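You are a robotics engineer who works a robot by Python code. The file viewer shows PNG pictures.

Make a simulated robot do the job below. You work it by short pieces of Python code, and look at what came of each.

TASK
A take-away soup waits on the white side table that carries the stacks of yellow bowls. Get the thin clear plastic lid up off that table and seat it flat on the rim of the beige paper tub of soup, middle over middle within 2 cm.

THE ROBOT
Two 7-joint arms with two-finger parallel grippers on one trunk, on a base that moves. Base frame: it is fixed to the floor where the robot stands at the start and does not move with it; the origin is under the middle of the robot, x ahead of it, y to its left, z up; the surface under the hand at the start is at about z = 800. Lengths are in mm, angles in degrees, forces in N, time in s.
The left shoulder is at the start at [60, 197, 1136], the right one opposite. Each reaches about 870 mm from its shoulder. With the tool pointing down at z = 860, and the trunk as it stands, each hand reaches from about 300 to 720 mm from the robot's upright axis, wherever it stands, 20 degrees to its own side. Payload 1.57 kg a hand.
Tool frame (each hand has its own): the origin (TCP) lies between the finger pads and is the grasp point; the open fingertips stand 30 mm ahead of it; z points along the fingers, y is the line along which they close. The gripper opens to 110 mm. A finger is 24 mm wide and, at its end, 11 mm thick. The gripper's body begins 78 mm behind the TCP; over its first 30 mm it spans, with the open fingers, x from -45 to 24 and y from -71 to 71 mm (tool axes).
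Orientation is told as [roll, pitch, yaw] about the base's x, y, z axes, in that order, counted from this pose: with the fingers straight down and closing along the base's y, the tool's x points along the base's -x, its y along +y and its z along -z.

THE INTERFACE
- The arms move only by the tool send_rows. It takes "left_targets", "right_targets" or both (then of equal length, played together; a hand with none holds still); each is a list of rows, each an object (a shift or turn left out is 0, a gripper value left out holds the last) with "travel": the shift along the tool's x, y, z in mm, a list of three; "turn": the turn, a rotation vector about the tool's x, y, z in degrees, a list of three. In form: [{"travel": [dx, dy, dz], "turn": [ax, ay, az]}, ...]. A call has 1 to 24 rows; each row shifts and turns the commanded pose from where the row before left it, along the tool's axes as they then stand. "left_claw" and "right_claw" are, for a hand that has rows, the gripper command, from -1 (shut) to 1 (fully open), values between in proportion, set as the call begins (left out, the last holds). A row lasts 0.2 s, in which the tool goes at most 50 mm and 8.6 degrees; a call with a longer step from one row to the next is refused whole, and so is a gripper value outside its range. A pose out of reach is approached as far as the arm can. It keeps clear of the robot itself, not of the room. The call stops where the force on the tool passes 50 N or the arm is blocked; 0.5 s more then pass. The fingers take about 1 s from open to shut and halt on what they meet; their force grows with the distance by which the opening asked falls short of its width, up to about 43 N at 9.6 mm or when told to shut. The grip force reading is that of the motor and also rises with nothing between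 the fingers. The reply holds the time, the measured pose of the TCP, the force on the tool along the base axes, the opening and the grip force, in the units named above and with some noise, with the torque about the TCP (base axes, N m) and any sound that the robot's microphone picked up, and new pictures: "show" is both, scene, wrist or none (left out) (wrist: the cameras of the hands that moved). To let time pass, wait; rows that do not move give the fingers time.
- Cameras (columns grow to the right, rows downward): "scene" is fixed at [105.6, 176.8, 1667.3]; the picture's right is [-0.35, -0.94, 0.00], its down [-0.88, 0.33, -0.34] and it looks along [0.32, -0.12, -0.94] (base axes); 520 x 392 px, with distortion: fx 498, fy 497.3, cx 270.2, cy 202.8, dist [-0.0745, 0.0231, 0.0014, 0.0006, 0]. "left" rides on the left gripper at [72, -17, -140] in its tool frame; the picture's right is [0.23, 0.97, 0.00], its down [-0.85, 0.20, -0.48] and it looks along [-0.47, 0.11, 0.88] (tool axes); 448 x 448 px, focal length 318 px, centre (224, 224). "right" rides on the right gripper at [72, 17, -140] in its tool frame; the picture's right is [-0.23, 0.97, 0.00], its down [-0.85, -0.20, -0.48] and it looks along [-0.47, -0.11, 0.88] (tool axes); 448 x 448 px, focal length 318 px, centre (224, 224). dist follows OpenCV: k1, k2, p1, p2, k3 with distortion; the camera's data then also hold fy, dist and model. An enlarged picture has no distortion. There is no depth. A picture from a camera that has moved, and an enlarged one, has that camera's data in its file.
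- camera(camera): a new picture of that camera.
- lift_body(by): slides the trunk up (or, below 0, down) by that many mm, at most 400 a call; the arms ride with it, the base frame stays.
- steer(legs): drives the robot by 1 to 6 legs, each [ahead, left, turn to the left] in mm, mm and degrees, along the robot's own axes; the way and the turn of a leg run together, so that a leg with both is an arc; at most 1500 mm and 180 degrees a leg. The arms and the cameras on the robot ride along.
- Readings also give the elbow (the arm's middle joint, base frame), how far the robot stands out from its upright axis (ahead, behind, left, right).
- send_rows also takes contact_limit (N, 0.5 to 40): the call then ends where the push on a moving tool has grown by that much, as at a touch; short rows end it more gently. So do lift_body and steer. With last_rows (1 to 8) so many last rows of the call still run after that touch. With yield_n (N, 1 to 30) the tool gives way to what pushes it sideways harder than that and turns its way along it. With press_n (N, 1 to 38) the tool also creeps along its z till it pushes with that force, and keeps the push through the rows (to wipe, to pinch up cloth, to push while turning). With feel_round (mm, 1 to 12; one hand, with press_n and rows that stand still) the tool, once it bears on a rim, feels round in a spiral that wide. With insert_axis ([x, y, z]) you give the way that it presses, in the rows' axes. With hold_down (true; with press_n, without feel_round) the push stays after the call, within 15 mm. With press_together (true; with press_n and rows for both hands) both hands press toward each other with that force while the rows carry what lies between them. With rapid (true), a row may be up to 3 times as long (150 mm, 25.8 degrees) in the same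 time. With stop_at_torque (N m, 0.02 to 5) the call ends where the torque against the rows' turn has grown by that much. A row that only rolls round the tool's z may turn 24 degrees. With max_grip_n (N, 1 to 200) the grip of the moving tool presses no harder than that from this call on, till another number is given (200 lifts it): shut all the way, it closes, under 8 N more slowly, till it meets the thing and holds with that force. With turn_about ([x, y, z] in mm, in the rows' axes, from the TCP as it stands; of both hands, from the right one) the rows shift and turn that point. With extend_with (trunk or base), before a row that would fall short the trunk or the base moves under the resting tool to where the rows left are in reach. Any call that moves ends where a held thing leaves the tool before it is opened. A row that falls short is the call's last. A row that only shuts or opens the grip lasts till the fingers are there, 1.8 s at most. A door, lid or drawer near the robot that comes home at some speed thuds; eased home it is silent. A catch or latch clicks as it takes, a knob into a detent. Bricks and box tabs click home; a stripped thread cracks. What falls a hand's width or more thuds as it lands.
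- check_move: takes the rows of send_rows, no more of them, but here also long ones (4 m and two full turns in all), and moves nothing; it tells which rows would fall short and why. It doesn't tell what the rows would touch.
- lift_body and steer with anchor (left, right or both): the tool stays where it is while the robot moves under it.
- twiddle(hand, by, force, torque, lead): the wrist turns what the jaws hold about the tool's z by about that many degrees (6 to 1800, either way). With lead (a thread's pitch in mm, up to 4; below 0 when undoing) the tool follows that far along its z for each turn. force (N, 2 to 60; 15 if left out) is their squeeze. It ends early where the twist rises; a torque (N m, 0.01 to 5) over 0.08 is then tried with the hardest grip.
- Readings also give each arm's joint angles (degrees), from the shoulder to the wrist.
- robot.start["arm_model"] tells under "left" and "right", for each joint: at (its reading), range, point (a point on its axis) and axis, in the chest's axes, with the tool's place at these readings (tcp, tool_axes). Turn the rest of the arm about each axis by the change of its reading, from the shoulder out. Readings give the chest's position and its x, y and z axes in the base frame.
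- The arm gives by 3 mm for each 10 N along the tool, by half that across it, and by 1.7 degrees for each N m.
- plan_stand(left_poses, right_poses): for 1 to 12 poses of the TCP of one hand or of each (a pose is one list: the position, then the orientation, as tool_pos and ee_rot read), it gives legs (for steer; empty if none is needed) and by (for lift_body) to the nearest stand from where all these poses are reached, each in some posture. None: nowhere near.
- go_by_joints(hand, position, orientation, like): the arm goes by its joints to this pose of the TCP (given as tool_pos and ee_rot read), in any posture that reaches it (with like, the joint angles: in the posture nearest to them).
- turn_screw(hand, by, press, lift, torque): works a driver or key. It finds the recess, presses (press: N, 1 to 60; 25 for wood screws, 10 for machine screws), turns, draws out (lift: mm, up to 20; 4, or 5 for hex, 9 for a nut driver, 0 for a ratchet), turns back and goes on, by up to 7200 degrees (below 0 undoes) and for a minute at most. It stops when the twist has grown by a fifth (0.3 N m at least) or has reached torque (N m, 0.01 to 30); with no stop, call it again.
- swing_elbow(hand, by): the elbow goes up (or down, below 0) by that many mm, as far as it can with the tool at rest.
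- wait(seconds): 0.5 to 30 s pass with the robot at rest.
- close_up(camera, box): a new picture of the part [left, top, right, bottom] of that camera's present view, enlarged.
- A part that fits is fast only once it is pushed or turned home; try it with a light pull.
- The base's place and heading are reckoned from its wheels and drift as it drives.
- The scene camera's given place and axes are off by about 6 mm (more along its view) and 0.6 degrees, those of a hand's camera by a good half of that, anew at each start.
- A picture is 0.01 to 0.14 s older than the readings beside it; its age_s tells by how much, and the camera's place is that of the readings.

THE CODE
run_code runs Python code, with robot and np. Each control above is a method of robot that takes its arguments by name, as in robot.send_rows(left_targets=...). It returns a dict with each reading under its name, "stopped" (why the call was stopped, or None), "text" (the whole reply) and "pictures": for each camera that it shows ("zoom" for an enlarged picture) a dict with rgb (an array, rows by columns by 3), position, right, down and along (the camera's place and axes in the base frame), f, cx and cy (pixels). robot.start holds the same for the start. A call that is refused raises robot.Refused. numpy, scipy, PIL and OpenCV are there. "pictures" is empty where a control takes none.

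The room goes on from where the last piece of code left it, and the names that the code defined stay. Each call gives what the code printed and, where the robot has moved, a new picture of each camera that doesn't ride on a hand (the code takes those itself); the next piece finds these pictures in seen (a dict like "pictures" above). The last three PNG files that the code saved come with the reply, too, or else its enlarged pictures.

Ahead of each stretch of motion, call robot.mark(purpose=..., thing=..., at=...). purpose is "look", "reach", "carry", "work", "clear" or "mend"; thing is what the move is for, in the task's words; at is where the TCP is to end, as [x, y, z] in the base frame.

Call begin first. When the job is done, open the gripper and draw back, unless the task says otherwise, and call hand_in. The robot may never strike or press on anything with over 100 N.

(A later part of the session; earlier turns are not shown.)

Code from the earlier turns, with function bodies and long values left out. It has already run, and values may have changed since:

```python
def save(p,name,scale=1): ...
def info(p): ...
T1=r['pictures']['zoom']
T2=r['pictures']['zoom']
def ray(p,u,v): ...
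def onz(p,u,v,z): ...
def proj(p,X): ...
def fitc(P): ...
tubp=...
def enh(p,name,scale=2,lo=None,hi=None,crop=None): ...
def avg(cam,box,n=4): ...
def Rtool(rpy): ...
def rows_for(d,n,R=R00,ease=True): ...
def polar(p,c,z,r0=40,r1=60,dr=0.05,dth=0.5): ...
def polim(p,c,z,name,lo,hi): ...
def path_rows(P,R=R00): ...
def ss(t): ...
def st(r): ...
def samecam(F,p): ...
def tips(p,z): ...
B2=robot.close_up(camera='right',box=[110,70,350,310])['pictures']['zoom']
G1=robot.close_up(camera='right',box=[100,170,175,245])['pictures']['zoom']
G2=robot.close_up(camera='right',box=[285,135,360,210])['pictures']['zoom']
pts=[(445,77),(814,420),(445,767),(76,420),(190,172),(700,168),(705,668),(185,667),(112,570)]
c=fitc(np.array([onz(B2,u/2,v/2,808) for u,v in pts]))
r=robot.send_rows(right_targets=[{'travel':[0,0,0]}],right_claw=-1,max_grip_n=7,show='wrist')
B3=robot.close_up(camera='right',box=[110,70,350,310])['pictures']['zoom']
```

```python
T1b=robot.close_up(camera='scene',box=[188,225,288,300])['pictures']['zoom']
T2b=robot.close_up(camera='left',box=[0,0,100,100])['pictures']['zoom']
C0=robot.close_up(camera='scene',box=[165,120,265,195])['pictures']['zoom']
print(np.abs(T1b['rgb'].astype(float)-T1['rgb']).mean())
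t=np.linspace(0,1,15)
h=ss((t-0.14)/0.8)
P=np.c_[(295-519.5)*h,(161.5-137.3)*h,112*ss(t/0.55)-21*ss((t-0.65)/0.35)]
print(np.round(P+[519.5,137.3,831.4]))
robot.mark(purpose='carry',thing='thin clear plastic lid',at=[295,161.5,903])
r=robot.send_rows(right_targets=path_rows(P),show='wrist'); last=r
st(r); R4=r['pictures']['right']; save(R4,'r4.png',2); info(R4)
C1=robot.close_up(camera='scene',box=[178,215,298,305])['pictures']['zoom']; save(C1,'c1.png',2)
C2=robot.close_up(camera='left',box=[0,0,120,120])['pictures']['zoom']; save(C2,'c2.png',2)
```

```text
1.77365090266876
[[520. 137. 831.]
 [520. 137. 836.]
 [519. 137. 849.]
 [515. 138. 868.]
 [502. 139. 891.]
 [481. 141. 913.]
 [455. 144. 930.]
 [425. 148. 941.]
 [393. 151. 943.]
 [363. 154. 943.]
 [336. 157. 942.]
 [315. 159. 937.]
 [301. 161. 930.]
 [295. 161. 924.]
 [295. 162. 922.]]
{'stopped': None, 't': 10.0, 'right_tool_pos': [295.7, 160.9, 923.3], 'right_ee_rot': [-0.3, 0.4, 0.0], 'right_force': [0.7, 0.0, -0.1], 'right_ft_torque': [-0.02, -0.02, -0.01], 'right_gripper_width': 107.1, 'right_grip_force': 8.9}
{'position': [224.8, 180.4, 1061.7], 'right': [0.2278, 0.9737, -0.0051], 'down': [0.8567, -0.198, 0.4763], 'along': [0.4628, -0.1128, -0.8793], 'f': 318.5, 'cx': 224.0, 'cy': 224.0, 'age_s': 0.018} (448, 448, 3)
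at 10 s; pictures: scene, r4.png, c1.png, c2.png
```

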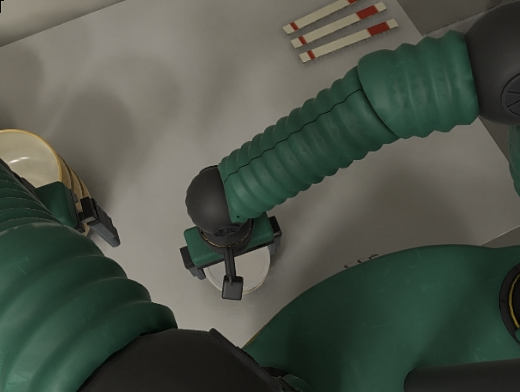

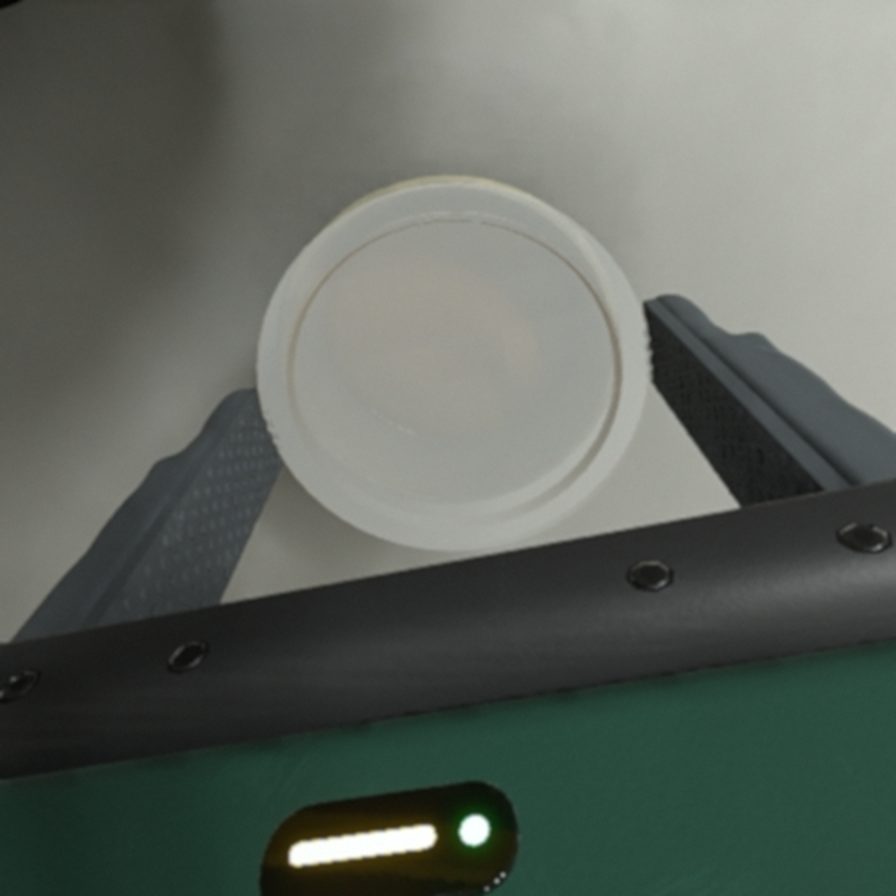

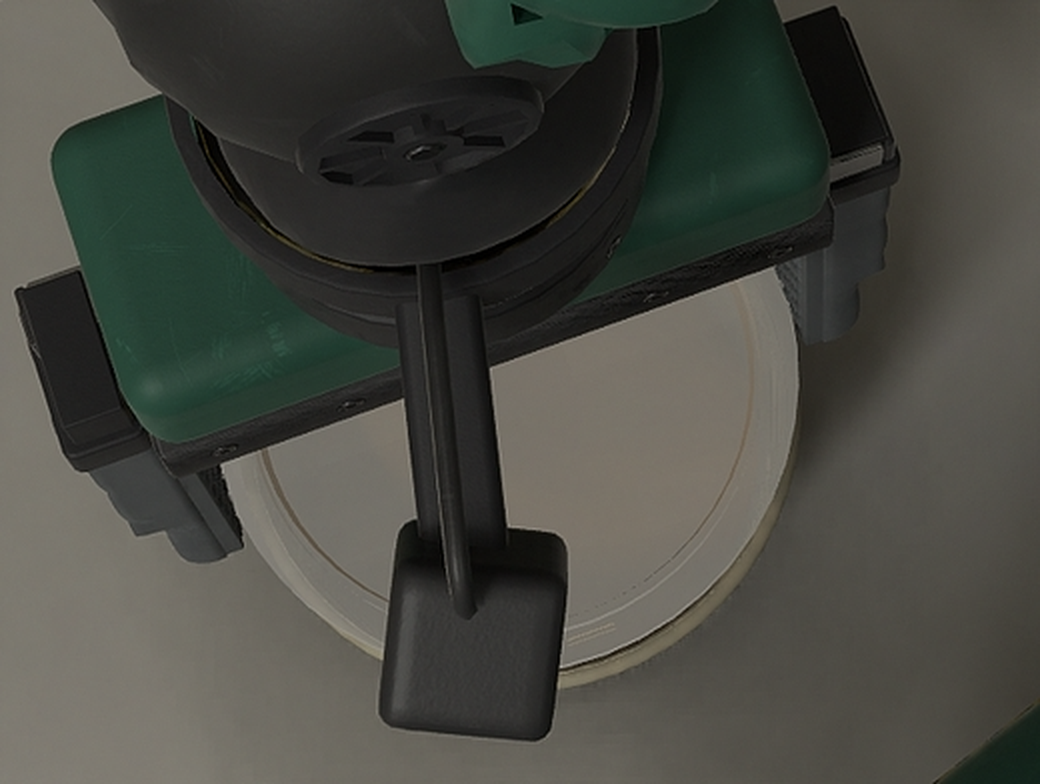

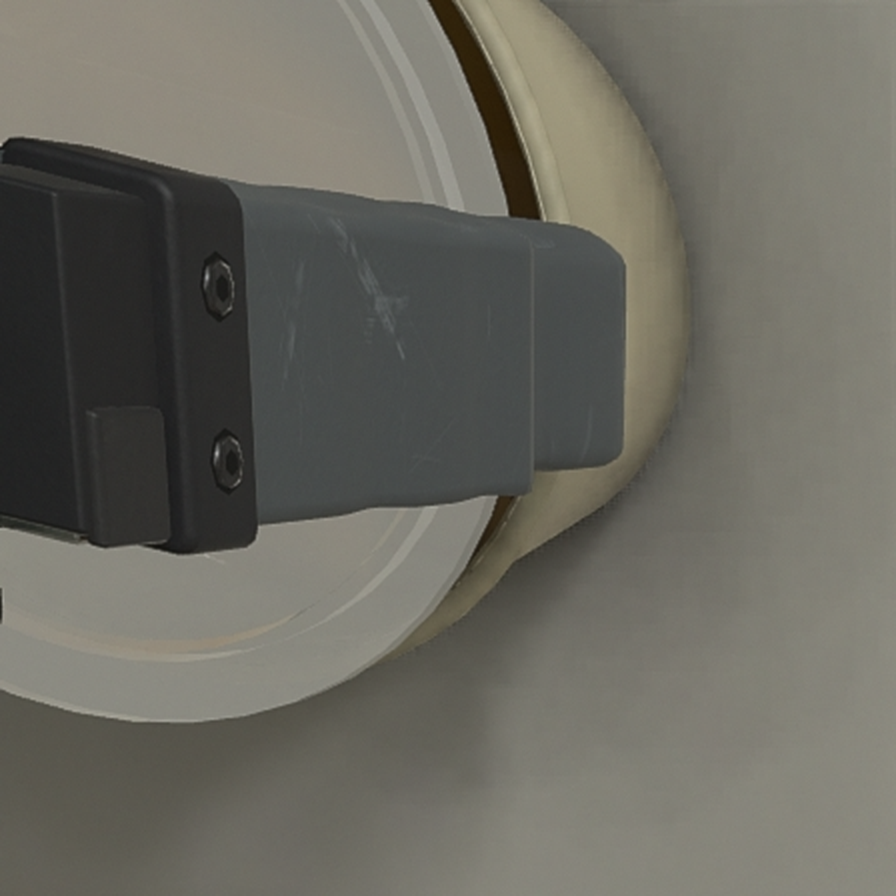

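```python
B4=robot.close_up(camera='right',box=[110,70,350,310])['pictures']['zoom']; info(B4); save(B4,'b.png',2)
enh(B4,'b_e.png',2,120,175)
lid1=[(222,475),(245,540),(290,600),(340,637),(565,668),(650,640),(720,580),(770,500),(797,400),(793,320),(778,270)]
lid2=[(428,0),(470,90),(500,170),(510,215),(497,497),(460,575),(400,645),(300,700),(170,722),(80,714),(0,690)]
tub1=[(562,688),(620,675),(680,645),(740,588),(780,515),(340,643),(380,665)]
tub2=[(488,0),(530,85),(555,160),(569,222),(512,562),(470,610),(420,646)]
for z in (897,900,903):
    print('lid',z,[np.round(fitc(np.array([onz(p,u/2,v/2,z) for u,v in pts])),1).tolist() for p,pts in ((C1,lid1),(C2,lid2))])
for z in (872,875,878):
    print('tub',z,[np.round(fitc(np.array([onz(p,u/2,v/2,z) for u,v in pts])),1).tolist() for p,pts in ((C1,tub1),(C2,tub2),tubp[0],(samecam(T2,C2),tubp[1][1]))])
```

```text
{'position': [224.8, 180.4, 1061.7], 'right': [0.2278, 0.9737, -0.0051], 'down': [0.8567, -0.198, 0.4763], 'along': [0.4628, -0.1128, -0.8793], 'f': 594.6, 'cx': 212.8, 'cy': 287.5, 'age_s': 0.018} (448, 448, 3)
lid 897 [[299.2, 162.0, 54.3, 0.4], [297.2, 161.0, 54.4, 0.2]]
lid 900 [[298.4, 162.0, 54.1, 0.4], [297.0, 162.8, 53.9, 0.2]]
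lid 903 [[297.7, 162.1, 53.9, 0.4], [296.7, 164.6, 53.4, 0.2]]
tub 872 [[299.9, 160.8, 54.3, 0.4], [296.8, 157.9, 54.2, 0.1], [299.3, 160.4, 53.3, 0.3], [296.8, 159.5, 52.9, 0.1]]
tub 875 [[299.1, 160.9, 54.1, 0.4], [296.5, 159.6, 53.8, 0.1], [298.6, 160.4, 53.1, 0.3], [296.5, 161.2, 52.4, 0.1]]
tub 878 [[298.4, 160.9, 53.9, 0.3], [296.3, 161.2, 53.3, 0.1], [297.8, 160.5, 52.9, 0.3], [296.3, 162.8, 52.0, 0.1]]
at 10 s; pictures: b.png, b_e.png
```

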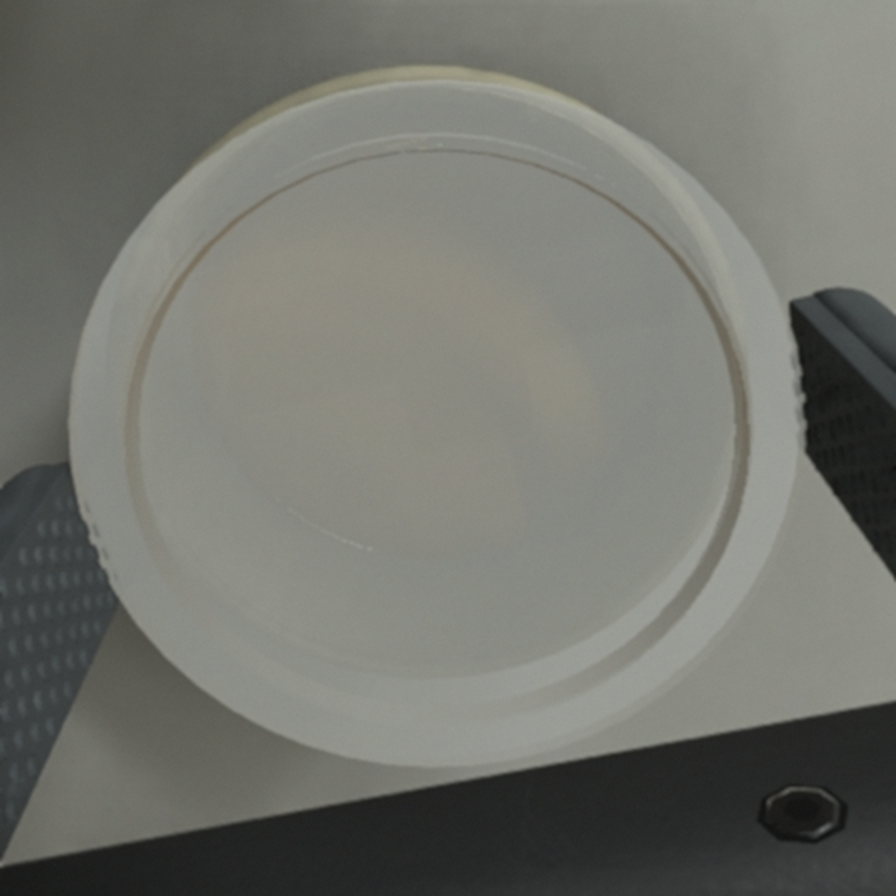

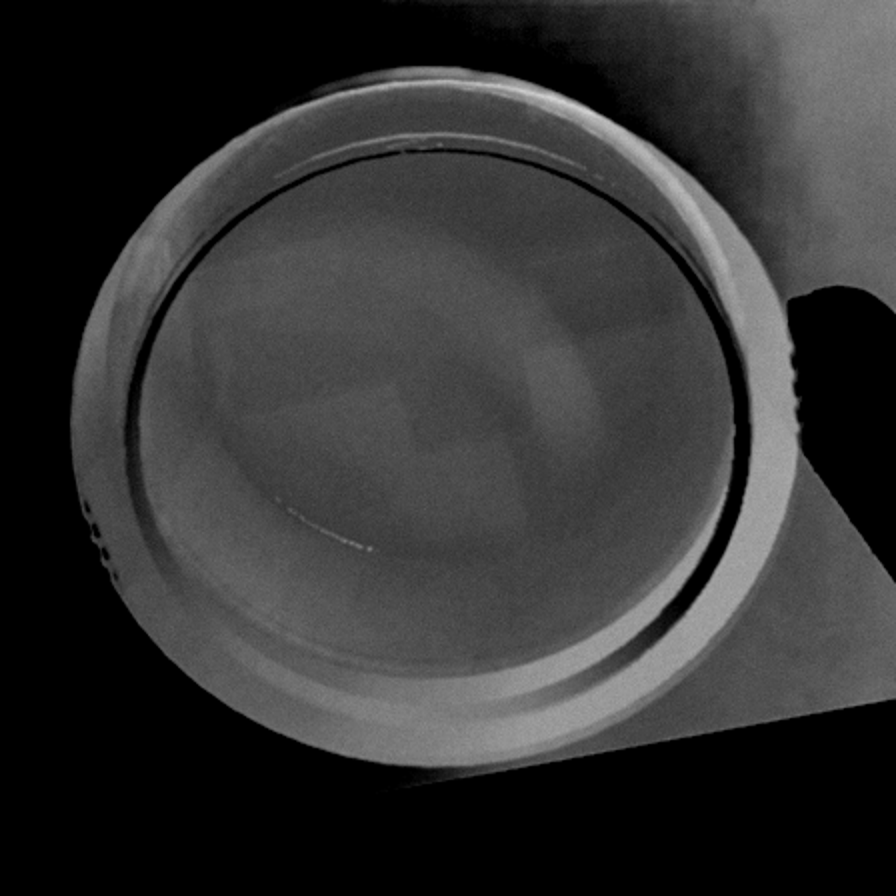

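```python
tub3=[(430,66),(300,93),(200,160),(108,365),(440,678),(600,630),(700,535),(745,330),(690,200),(570,98)]
lid3=[(440,80),(805,430),(440,768),(70,420),(180,180),(700,185),(700,668),(180,668),(120,597)]
for z in (872,875,878): print('tub',z,np.round(fitc(np.array([onz(B4,u/2,v/2,z) for u,v in tub3])),2).tolist())
for z in (899,900.5,902): print('lid',z,np.round(fitc(np.array([onz(B4,u/2,v/2,z) for u,v in lid3])),2).tolist())
print(np.round(fitc(np.array([onz(T1,u/2,v/2,875) for u,v in [(520,84),(836,395),(520,703),(197,400)]])),1))
```

```text
tub 872 [294.16, 163.56, 53.65, 0.13]
tub 875 [293.06, 163.83, 52.8, 0.13]
tub 878 [291.97, 164.1, 51.95, 0.13]
lid 899 [294.34, 165.16, 54.26, 0.21]
lid 900.5 [293.7, 165.3, 53.76, 0.21]
lid 902 [293.06, 165.44, 53.26, 0.21]
[298.8 160.6  49.7   0.3]
at 10 s; pictures: none, as the robot has not moved
```

```python
robot.mark(purpose='carry',thing='thin clear plastic lid',at=[295.3,159.5,902])
r=robot.send_rows(right_targets=rows_for([-0.3,-1.3,-14],3,ease=False),contact_limit=3,show='none'); last=r
st(r)
B5=robot.close_up(camera='right',box=[110,70,350,310])['pictures']['zoom']; info(B5); save(B5,'b.png',2)
C3=robot.close_up(camera='scene',box=[178,215,298,305])['pictures']['zoom']; save(C3,'c1.png',2)
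C4=robot.close_up(camera='left',box=[0,0,120,120])['pictures']['zoom']; save(C4,'c2.png',2)
```

```text
{'stopped': None, 't': 11.0, 'right_tool_pos': [295.1, 160.3, 909.0], 'right_ee_rot': [-0.3, 0.3, 0.0], 'right_force': [1.0, -1.0, -0.3], 'right_ft_torque': [0.03, -0.01, 0.01], 'right_gripper_width': 107.1, 'right_grip_force': 8.2}
{'position': [224.4, 177.9, 1048.5], 'right': [0.2263, 0.9741, -0.0036], 'down': [0.8571, -0.1974, 0.4758], 'along': [0.4628, -0.1108, -0.8795], 'f': 594.6, 'cx': 212.8, 'cy': 287.5, 'age_s': 0.018} (448, 448, 3)
at 11 s; pictures: scene, b.png, c1.png, c2.png
```

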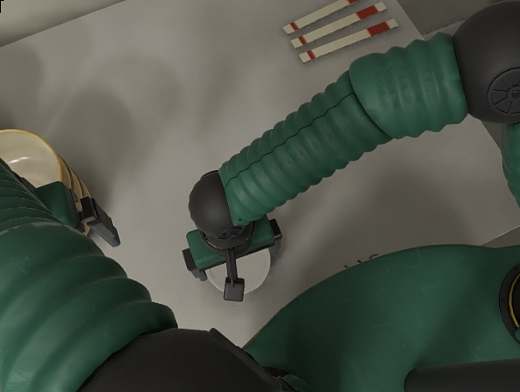

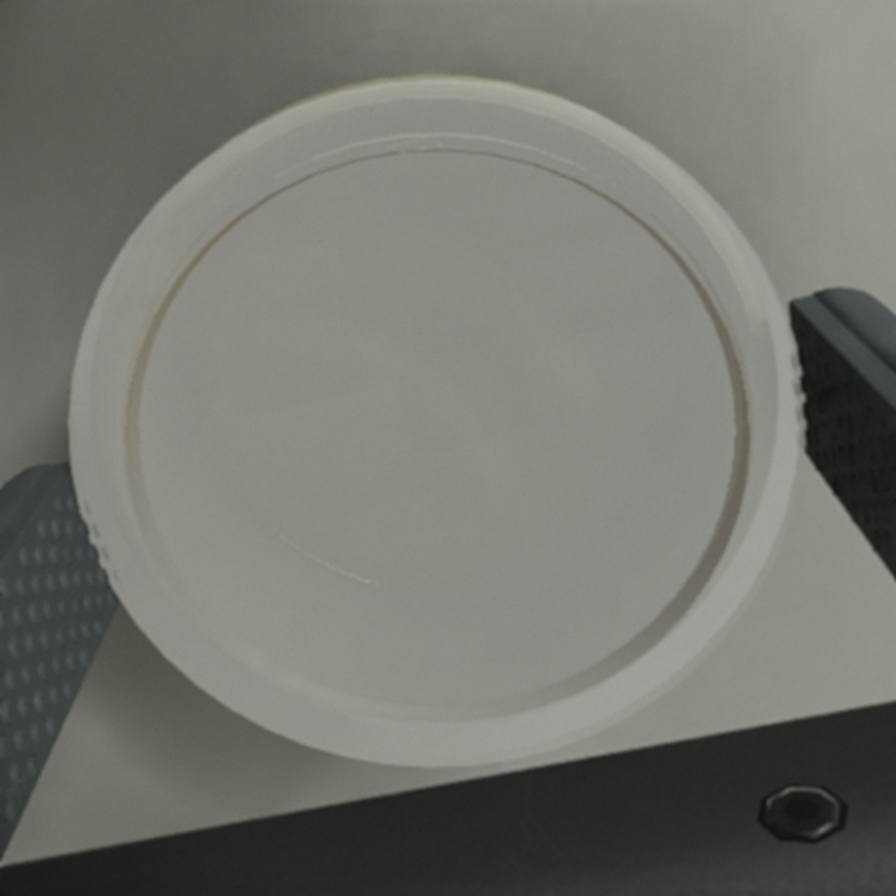

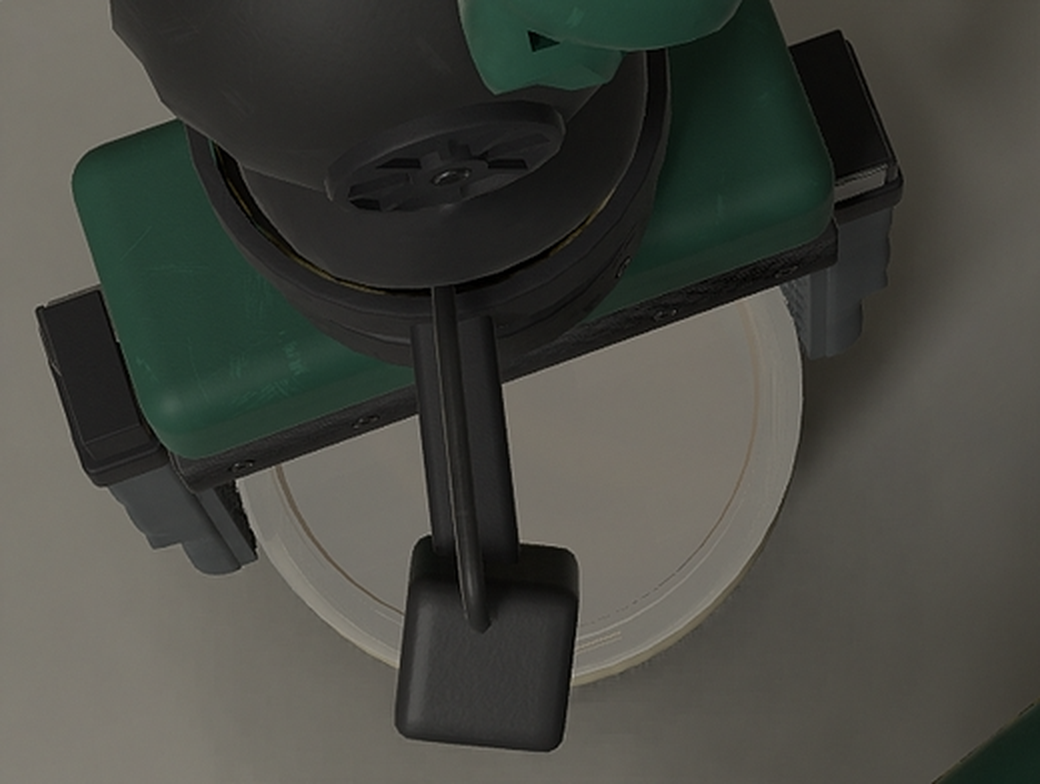

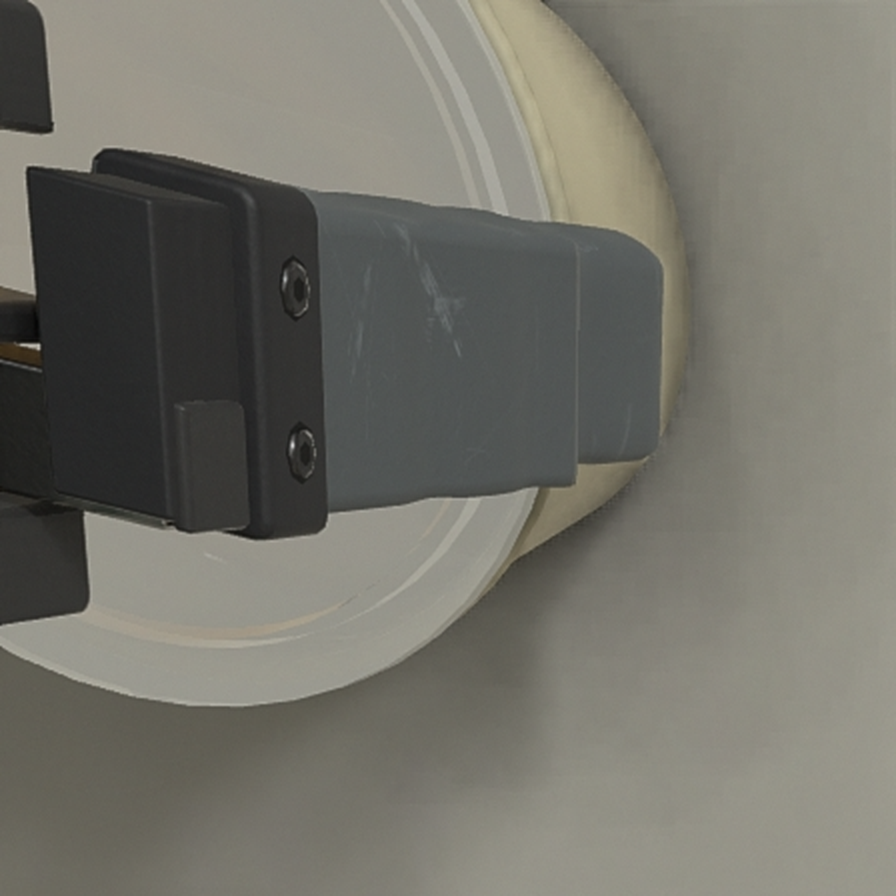

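```python
l1=[(237,485),(258,545),(300,608),(350,650),(397,673),(575,679),(660,649),(730,588),(780,505),(802,400),(796,330),(783,287)]
l2=[(470,0),(510,88),(540,170),(552,220),(540,490),(505,562),(445,632),(350,686),(230,707),(100,690),(0,653)]
for z in (884.5,886,887.5):
    print('lid',z,[np.round(fitc(np.array([onz(p,u/2,v/2,z) for u,v in pts])),1).tolist() for p,pts in ((C3,l1),(C4,l2))])
print(np.round(fitc(np.array([onz(samecam(T2,C4),u/2,v/2,874.5) for u,v in tubp[1][1]])),1))
c=fitc(np.array([onz(B5,u/2,v/2,886.6) for u,v in lid3])); print(c)
polim(B5,c[:2],875.3,'p1.png',125,165)
```

```text
lid 884.5 [[298.5, 161.0, 54.0, 0.5], [297.1, 160.7, 54.5, 0.2]]
lid 886 [[298.2, 161.1, 53.9, 0.5], [297.0, 161.6, 54.2, 0.2]]
lid 887.5 [[297.8, 161.1, 53.8, 0.5], [296.9, 162.4, 54.0, 0.2]]
[2.967e+02 1.610e+02 5.250e+01 1.000e-01]
(np.float64(293.57404447941263), np.float64(163.10794740362255), np.float64(53.97981826856572), np.float64(0.21892878413941957))
at 11 s; pictures: p1.png
```

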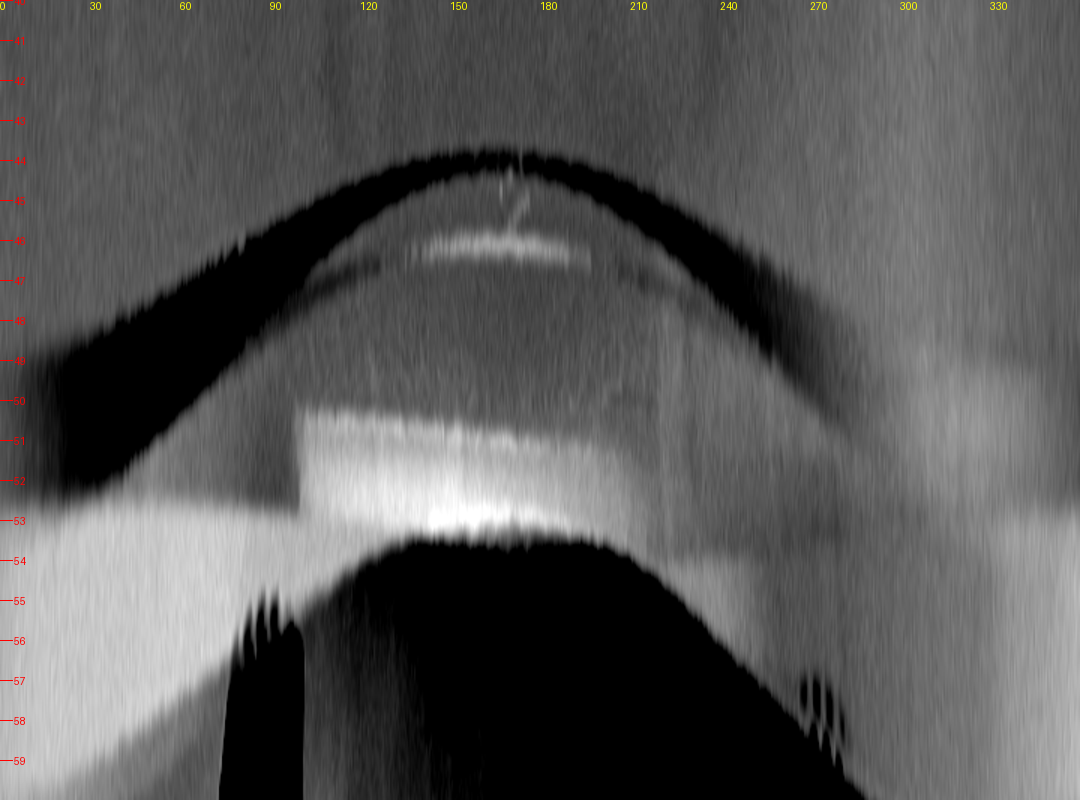

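```python
robot.mark(purpose='carry',thing='thin clear plastic lid',at=[295,159.5,901])
rows=rows_for([-0.3,-0.5,-2],1,ease=False)+rows_for([0,0,-9.6],8,ease=False)
r=robot.send_rows(right_targets=rows,contact_limit=4,show='none'); last=r
st(r); print(r['text'])
B6=robot.close_up(camera='right',box=[110,70,350,310])['pictures']['zoom']; info(B6); save(B6,'b.png',2)
C5=robot.close_up(camera='scene',box=[178,215,298,305])['pictures']['zoom']; save(C5,'c1.png',2)
C6=robot.close_up(camera='left',box=[0,0,120,120])['pictures']['zoom']; save(C6,'c2.png',2)
```

```text
{'stopped': "stopped in row 5 (right hand): the force on the tool changed by as much as was asked; the commanded pose now lies on the row's line, as far along as the tool got", 't': 12.4, 'right_tool_pos': [295.2, 159.7, 907.2], 'right_ee_rot': [-0.3, 0.3, 0.0], 'right_force': [-0.7, 0.8, 0.2], 'right_ft_torque': [0.0, 0.0, 0.0], 'right_gripper_width': 107.1, 'right_grip_force': 8.6}
t: 12.4
left_tool_pos: [340.2, 364.6, 1075.8]
left_ee_rot: [0.0, 0.2, 0.0]
left_force: [0.1, 0.6, 0.8]
left_ft_torque: [0.02, 0.04, 0.01]
left_gripper_width: 109.7
left_grip_force: 0.1
left_joint angles: [28.2, 0.7, -2.6, 119.7, 0.0, 59.7, -30.8]
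left_elbow: [94.7, 216.1, 1446.7]
right_tool_pos: [295.2, 159.7, 907.2]
right_ee_rot: [-0.3, 0.3, 0.0]
right_force: [-0.7, 0.8, 0.2]
right_ft_torque: [0.0, 0.0, 0.0]
right_gripper_width: 107.1
right_grip_force: 8.6
right_joint angles: [-24.8, 42.3, 41.0, 106.9, -38.1, 45.6, 86.4]
right_elbow: [258.3, -78.0, 1347.8]
right joints allow a turn about the tool's z of: [0.0, -280.0]
trunk travel left (down, up): [-632.0, 358.0]
robot x, y, heading: [-1.0, 1.6, 0.1]
stands out: [393.0, 290.0, 436.0, 284.0]
chest position: [0.9, 2.3, 1135.5]
chest axes: [[1.0, 0.0, -0.0015], [0.0, 1.0, -0.0016], [0.0015, 0.0016, 1.0]]
stopped in row 5 (right hand): the force on the tool changed by as much as was asked; the commanded pose now lies on the row's line, as far along as the tool got
{'position': [224.6, 176.6, 1045.1], 'right': [0.2276, 0.9737, -0.0035], 'down': [0.8569, -0.1985, 0.4757], 'along': [0.4625, -0.1112, -0.8796], 'f': 594.6, 'cx': 212.8, 'cy': 287.5, 'age_s': 0.029} (448, 448, 3)
at 12 s; pictures: scene, b.png, c1.png, c2.png
```

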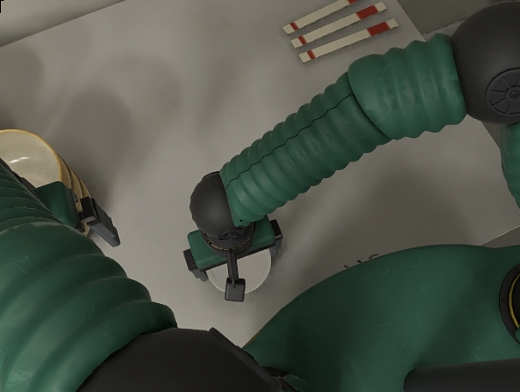

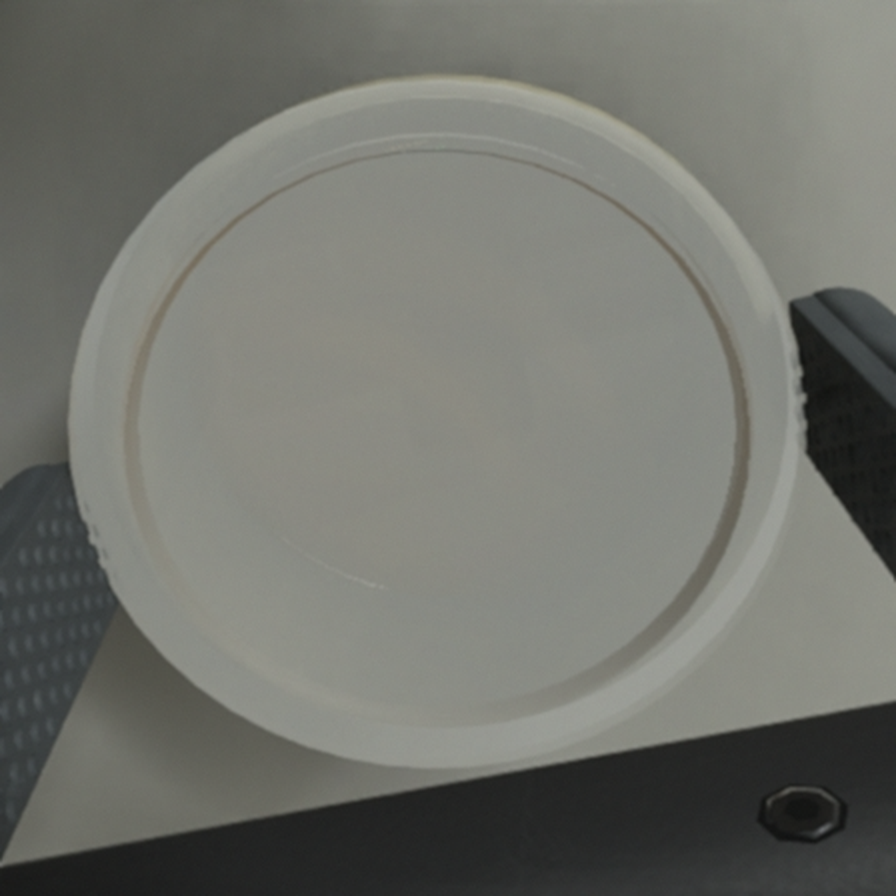

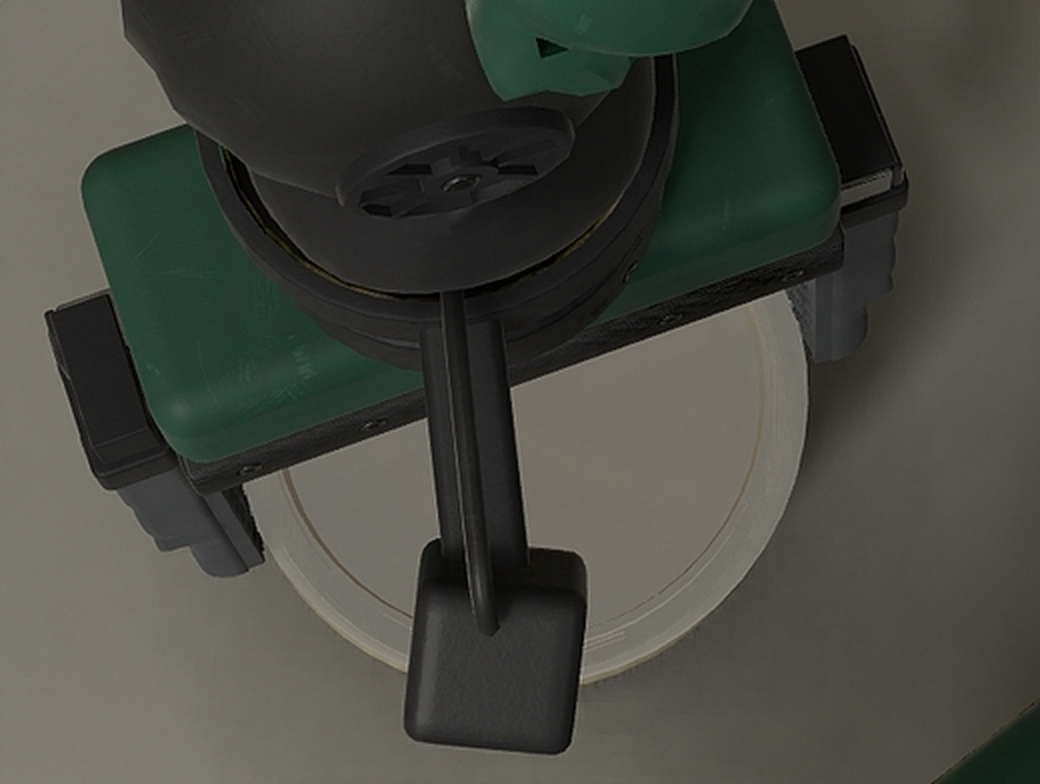

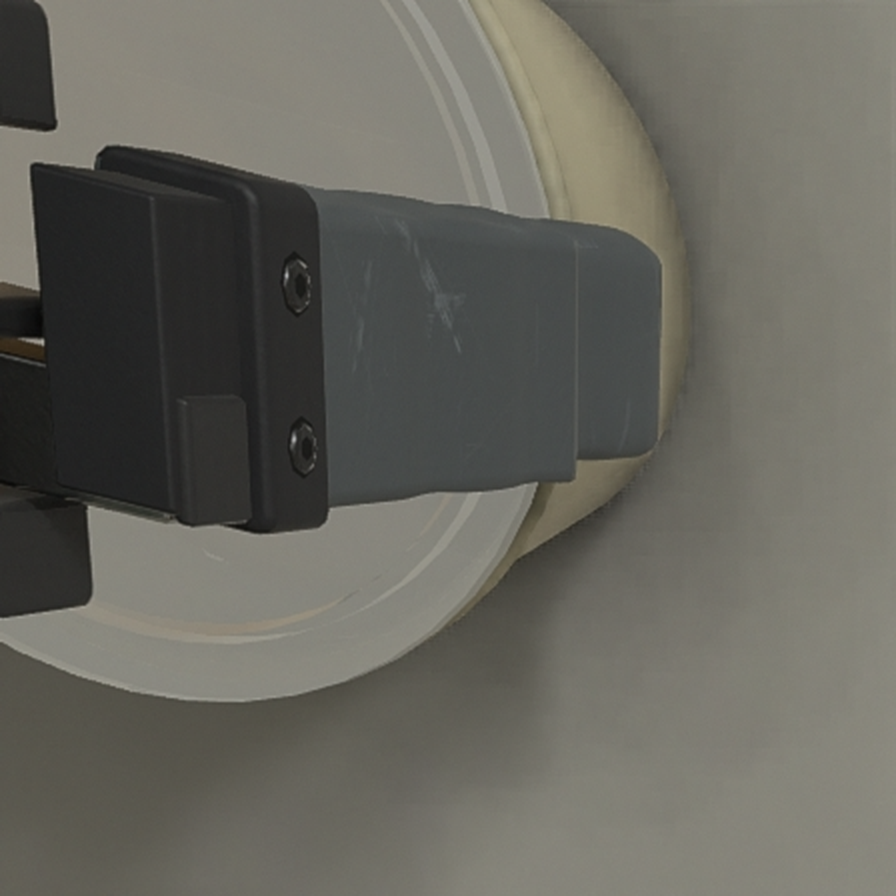

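```python
c=fitc(np.array([onz(B6,u/2,v/2,883.2) for u,v in lid3])); print(c)
polim(B6,c[:2],874.3,'p1.png',125,165)
l1=[(243,487),(264,547),(306,610),(356,652),(405,676),(583,681),(667,651),(737,589),(786,507),(808,402),(802,332),(788,289)]
l2=[(469,0),(509,88),(538,170),(550,218),(539,484),(503,559),(444,628),(350,682),(230,702),(100,685),(0,645)]
for z in (882,883.5,885):
    print('lid',z,[np.round(fitc(np.array([onz(p,u/2,v/2,z) for u,v in pts])),1).tolist() for p,pts in ((C5,l1),(C6,l2))])
G1=robot.close_up(camera='right',box=[100,170,175,245])['pictures']['zoom']; enh(G1,'g1.png',2,100,170)
G2=robot.close_up(camera='right',box=[285,135,360,210])['pictures']['zoom']; enh(G2,'g2.png',2,110,180)
```

```text
(np.float64(293.7175746149506), np.float64(161.75722623749652), np.float64(53.96875813735866), np.float64(0.22177756644902655))
lid 882 [[298.3, 160.1, 54.1, 0.5], [297.1, 159.6, 54.3, 0.2]]
lid 883.5 [[297.9, 160.1, 54.0, 0.5], [297.0, 160.5, 54.1, 0.2]]
lid 885 [[297.6, 160.2, 53.9, 0.5], [296.9, 161.3, 53.8, 0.2]]
at 12 s; pictures: p1.png, g1.png, g2.png
```

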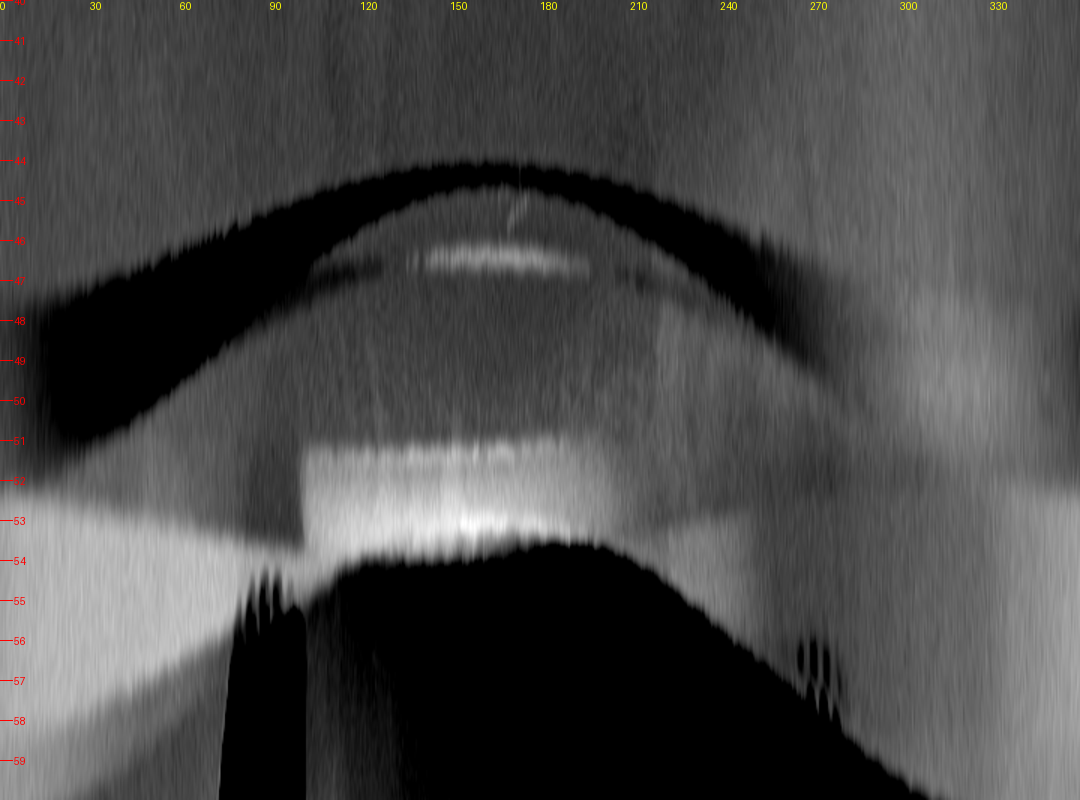

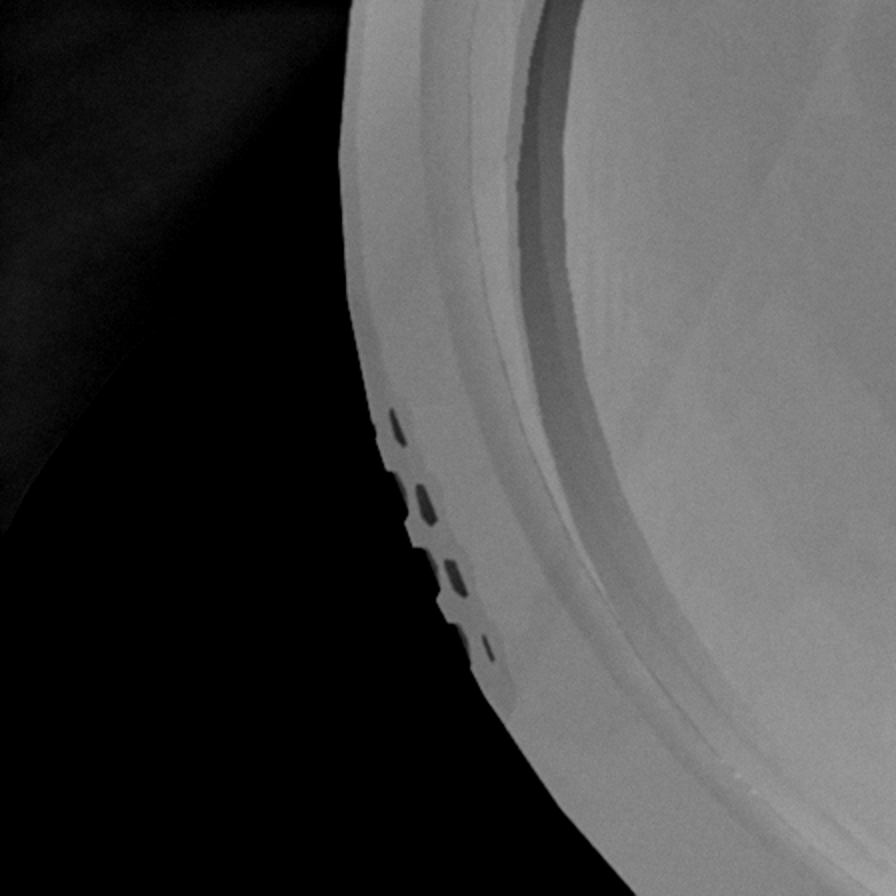

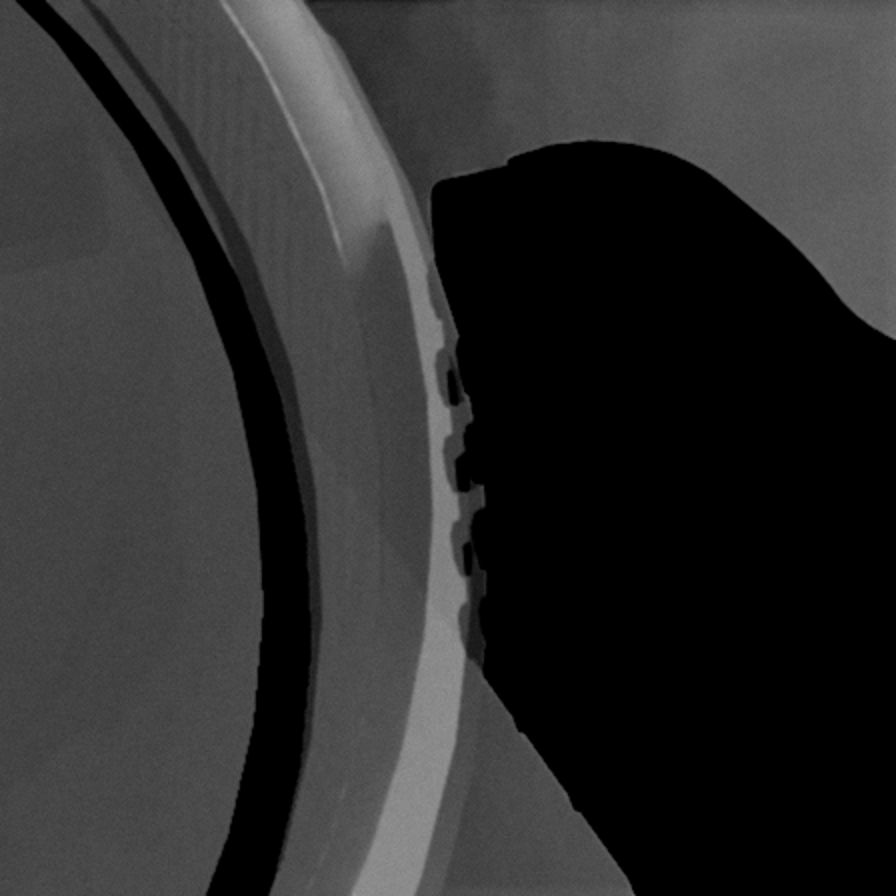

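```python
robot.mark(purpose='work',thing='thin clear plastic lid',at=[294.7,160.3,902])
rows=rows_for([-0.5,0.65,0],1,ease=False)+[{'travel':[0,0,0]}]*4
r=robot.send_rows(right_targets=rows,press_n=5,show='none'); last=r
st(r); print(r['text'][-400:])
B7=robot.close_up(camera='right',box=[110,70,350,310])['pictures']['zoom']; info(B7); save(B7,'b.png',2)
C7=robot.close_up(camera='scene',box=[178,215,298,305])['pictures']['zoom']; save(C7,'c1.png',2)
C8=robot.close_up(camera='left',box=[0,0,120,120])['pictures']['zoom']; save(C8,'c2.png',2)
```

```text
{'stopped': None, 't': 13.6, 'left_mean force': [0.27, -0.04, -0.16], 'right_tool_pos': [294.4, 159.5, 904.0], 'right_ee_rot': [-0.3, 0.4, 0.0], 'right_force': [-1.3, -1.5, 6.6], 'right_mean force': [-0.19, -0.09, 2.79], 'right_ft_torque': [-0.07, 0.04, -0.02], 'right_gripper_width': 107.1, 'right_grip_force': 9.0}
ght_joint angles: [-25.1, 42.6, 40.8, 106.8, -38.2, 45.5, 86.6]
right_elbow: [258.6, -79.2, 1348.8]
right joints allow a turn about the tool's z of: [0.0, -280.0]
trunk travel left (down, up): [-632.0, 358.0]
robot x, y, heading: [-1.0, 1.6, 0.1]
stands out: [393.0, 290.0, 436.0, 285.0]
chest position: [0.6, 2.1, 1135.6]
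chest axes: [[1.0, 0.0, -0.0012], [0.0, 1.0, -0.0015], [0.0012, 0.0015, 1.0]]
{'position': [222.7, 177.1, 1043.8], 'right': [0.228, 0.9736, -0.0048], 'down': [0.857, -0.1983, 0.4757], 'along': [0.4621, -0.1126, -0.8796], 'f': 594.6, 'cx': 212.8, 'cy': 287.5, 'age_s': 0.03} (448, 448, 3)
at 14 s; pictures: scene, b.png, c1.png, c2.png
```

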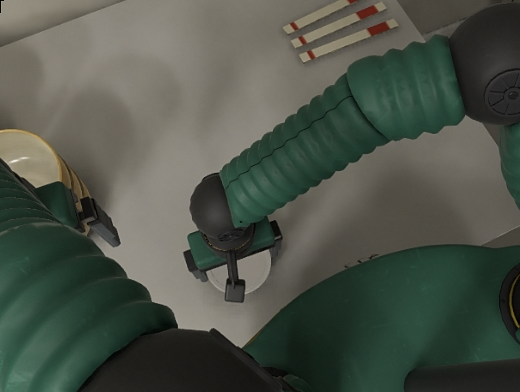

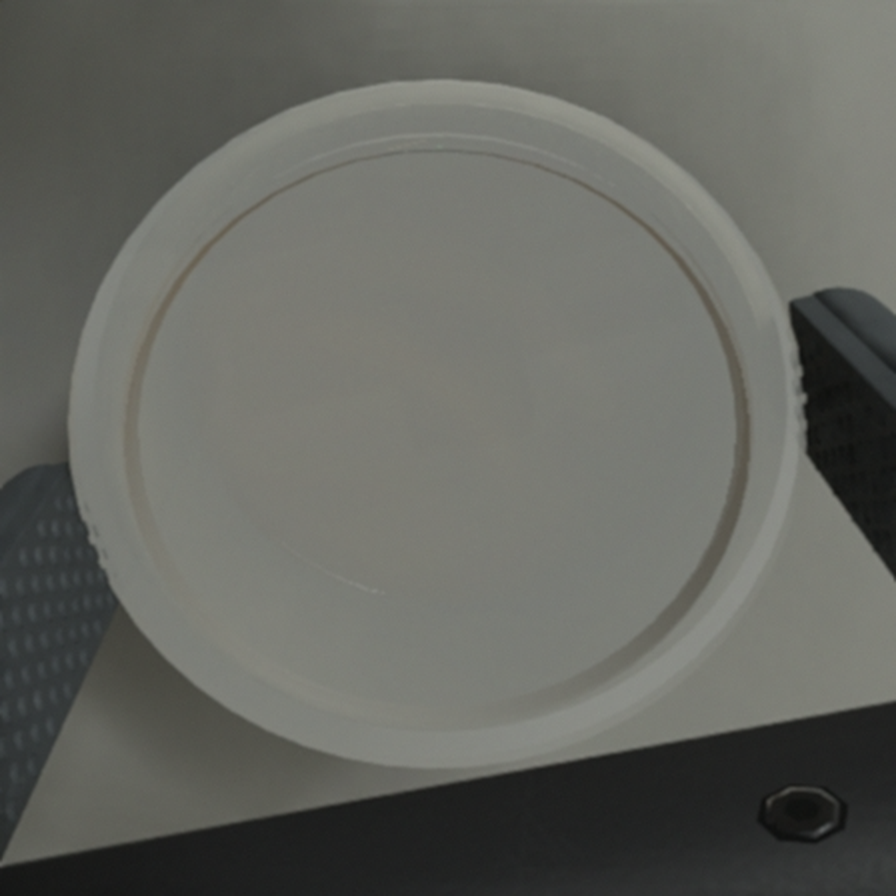

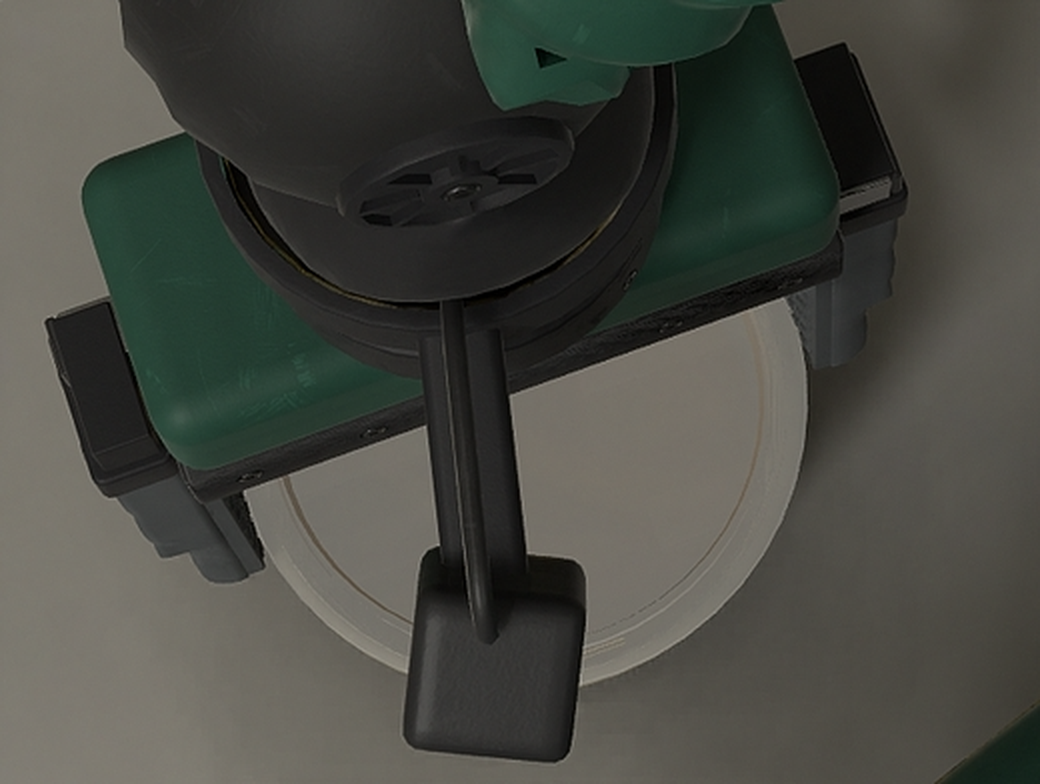

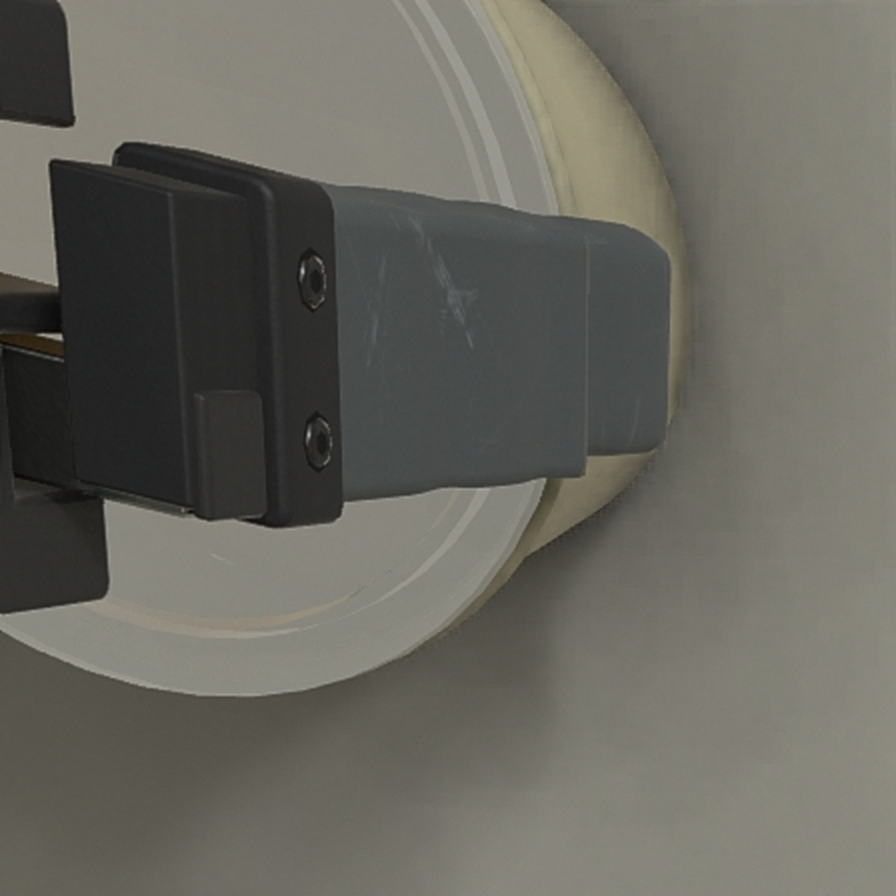

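```python
zc=B7['position'][2]-161.9
c=fitc(np.array([onz(B7,u/2,v/2,zc) for u,v in lid3])); print(zc,c)
polim(B7,c[:2],zc-6,'p1.png',110,155)
H1=robot.close_up(camera='left',box=[30,0,105,75])['pictures']['zoom']; save(H1,'h1.png',2)
H2=robot.close_up(camera='left',box=[20,45,95,120])['pictures']['zoom']; save(H2,'h2.png',2)
```

```text
881.9 (np.float64(291.74074280225943), np.float64(161.9839372811744), np.float64(53.96911958843955), np.float64(0.2121772505738069))
at 14 s; pictures: p1.png, h1.png, h2.png
```

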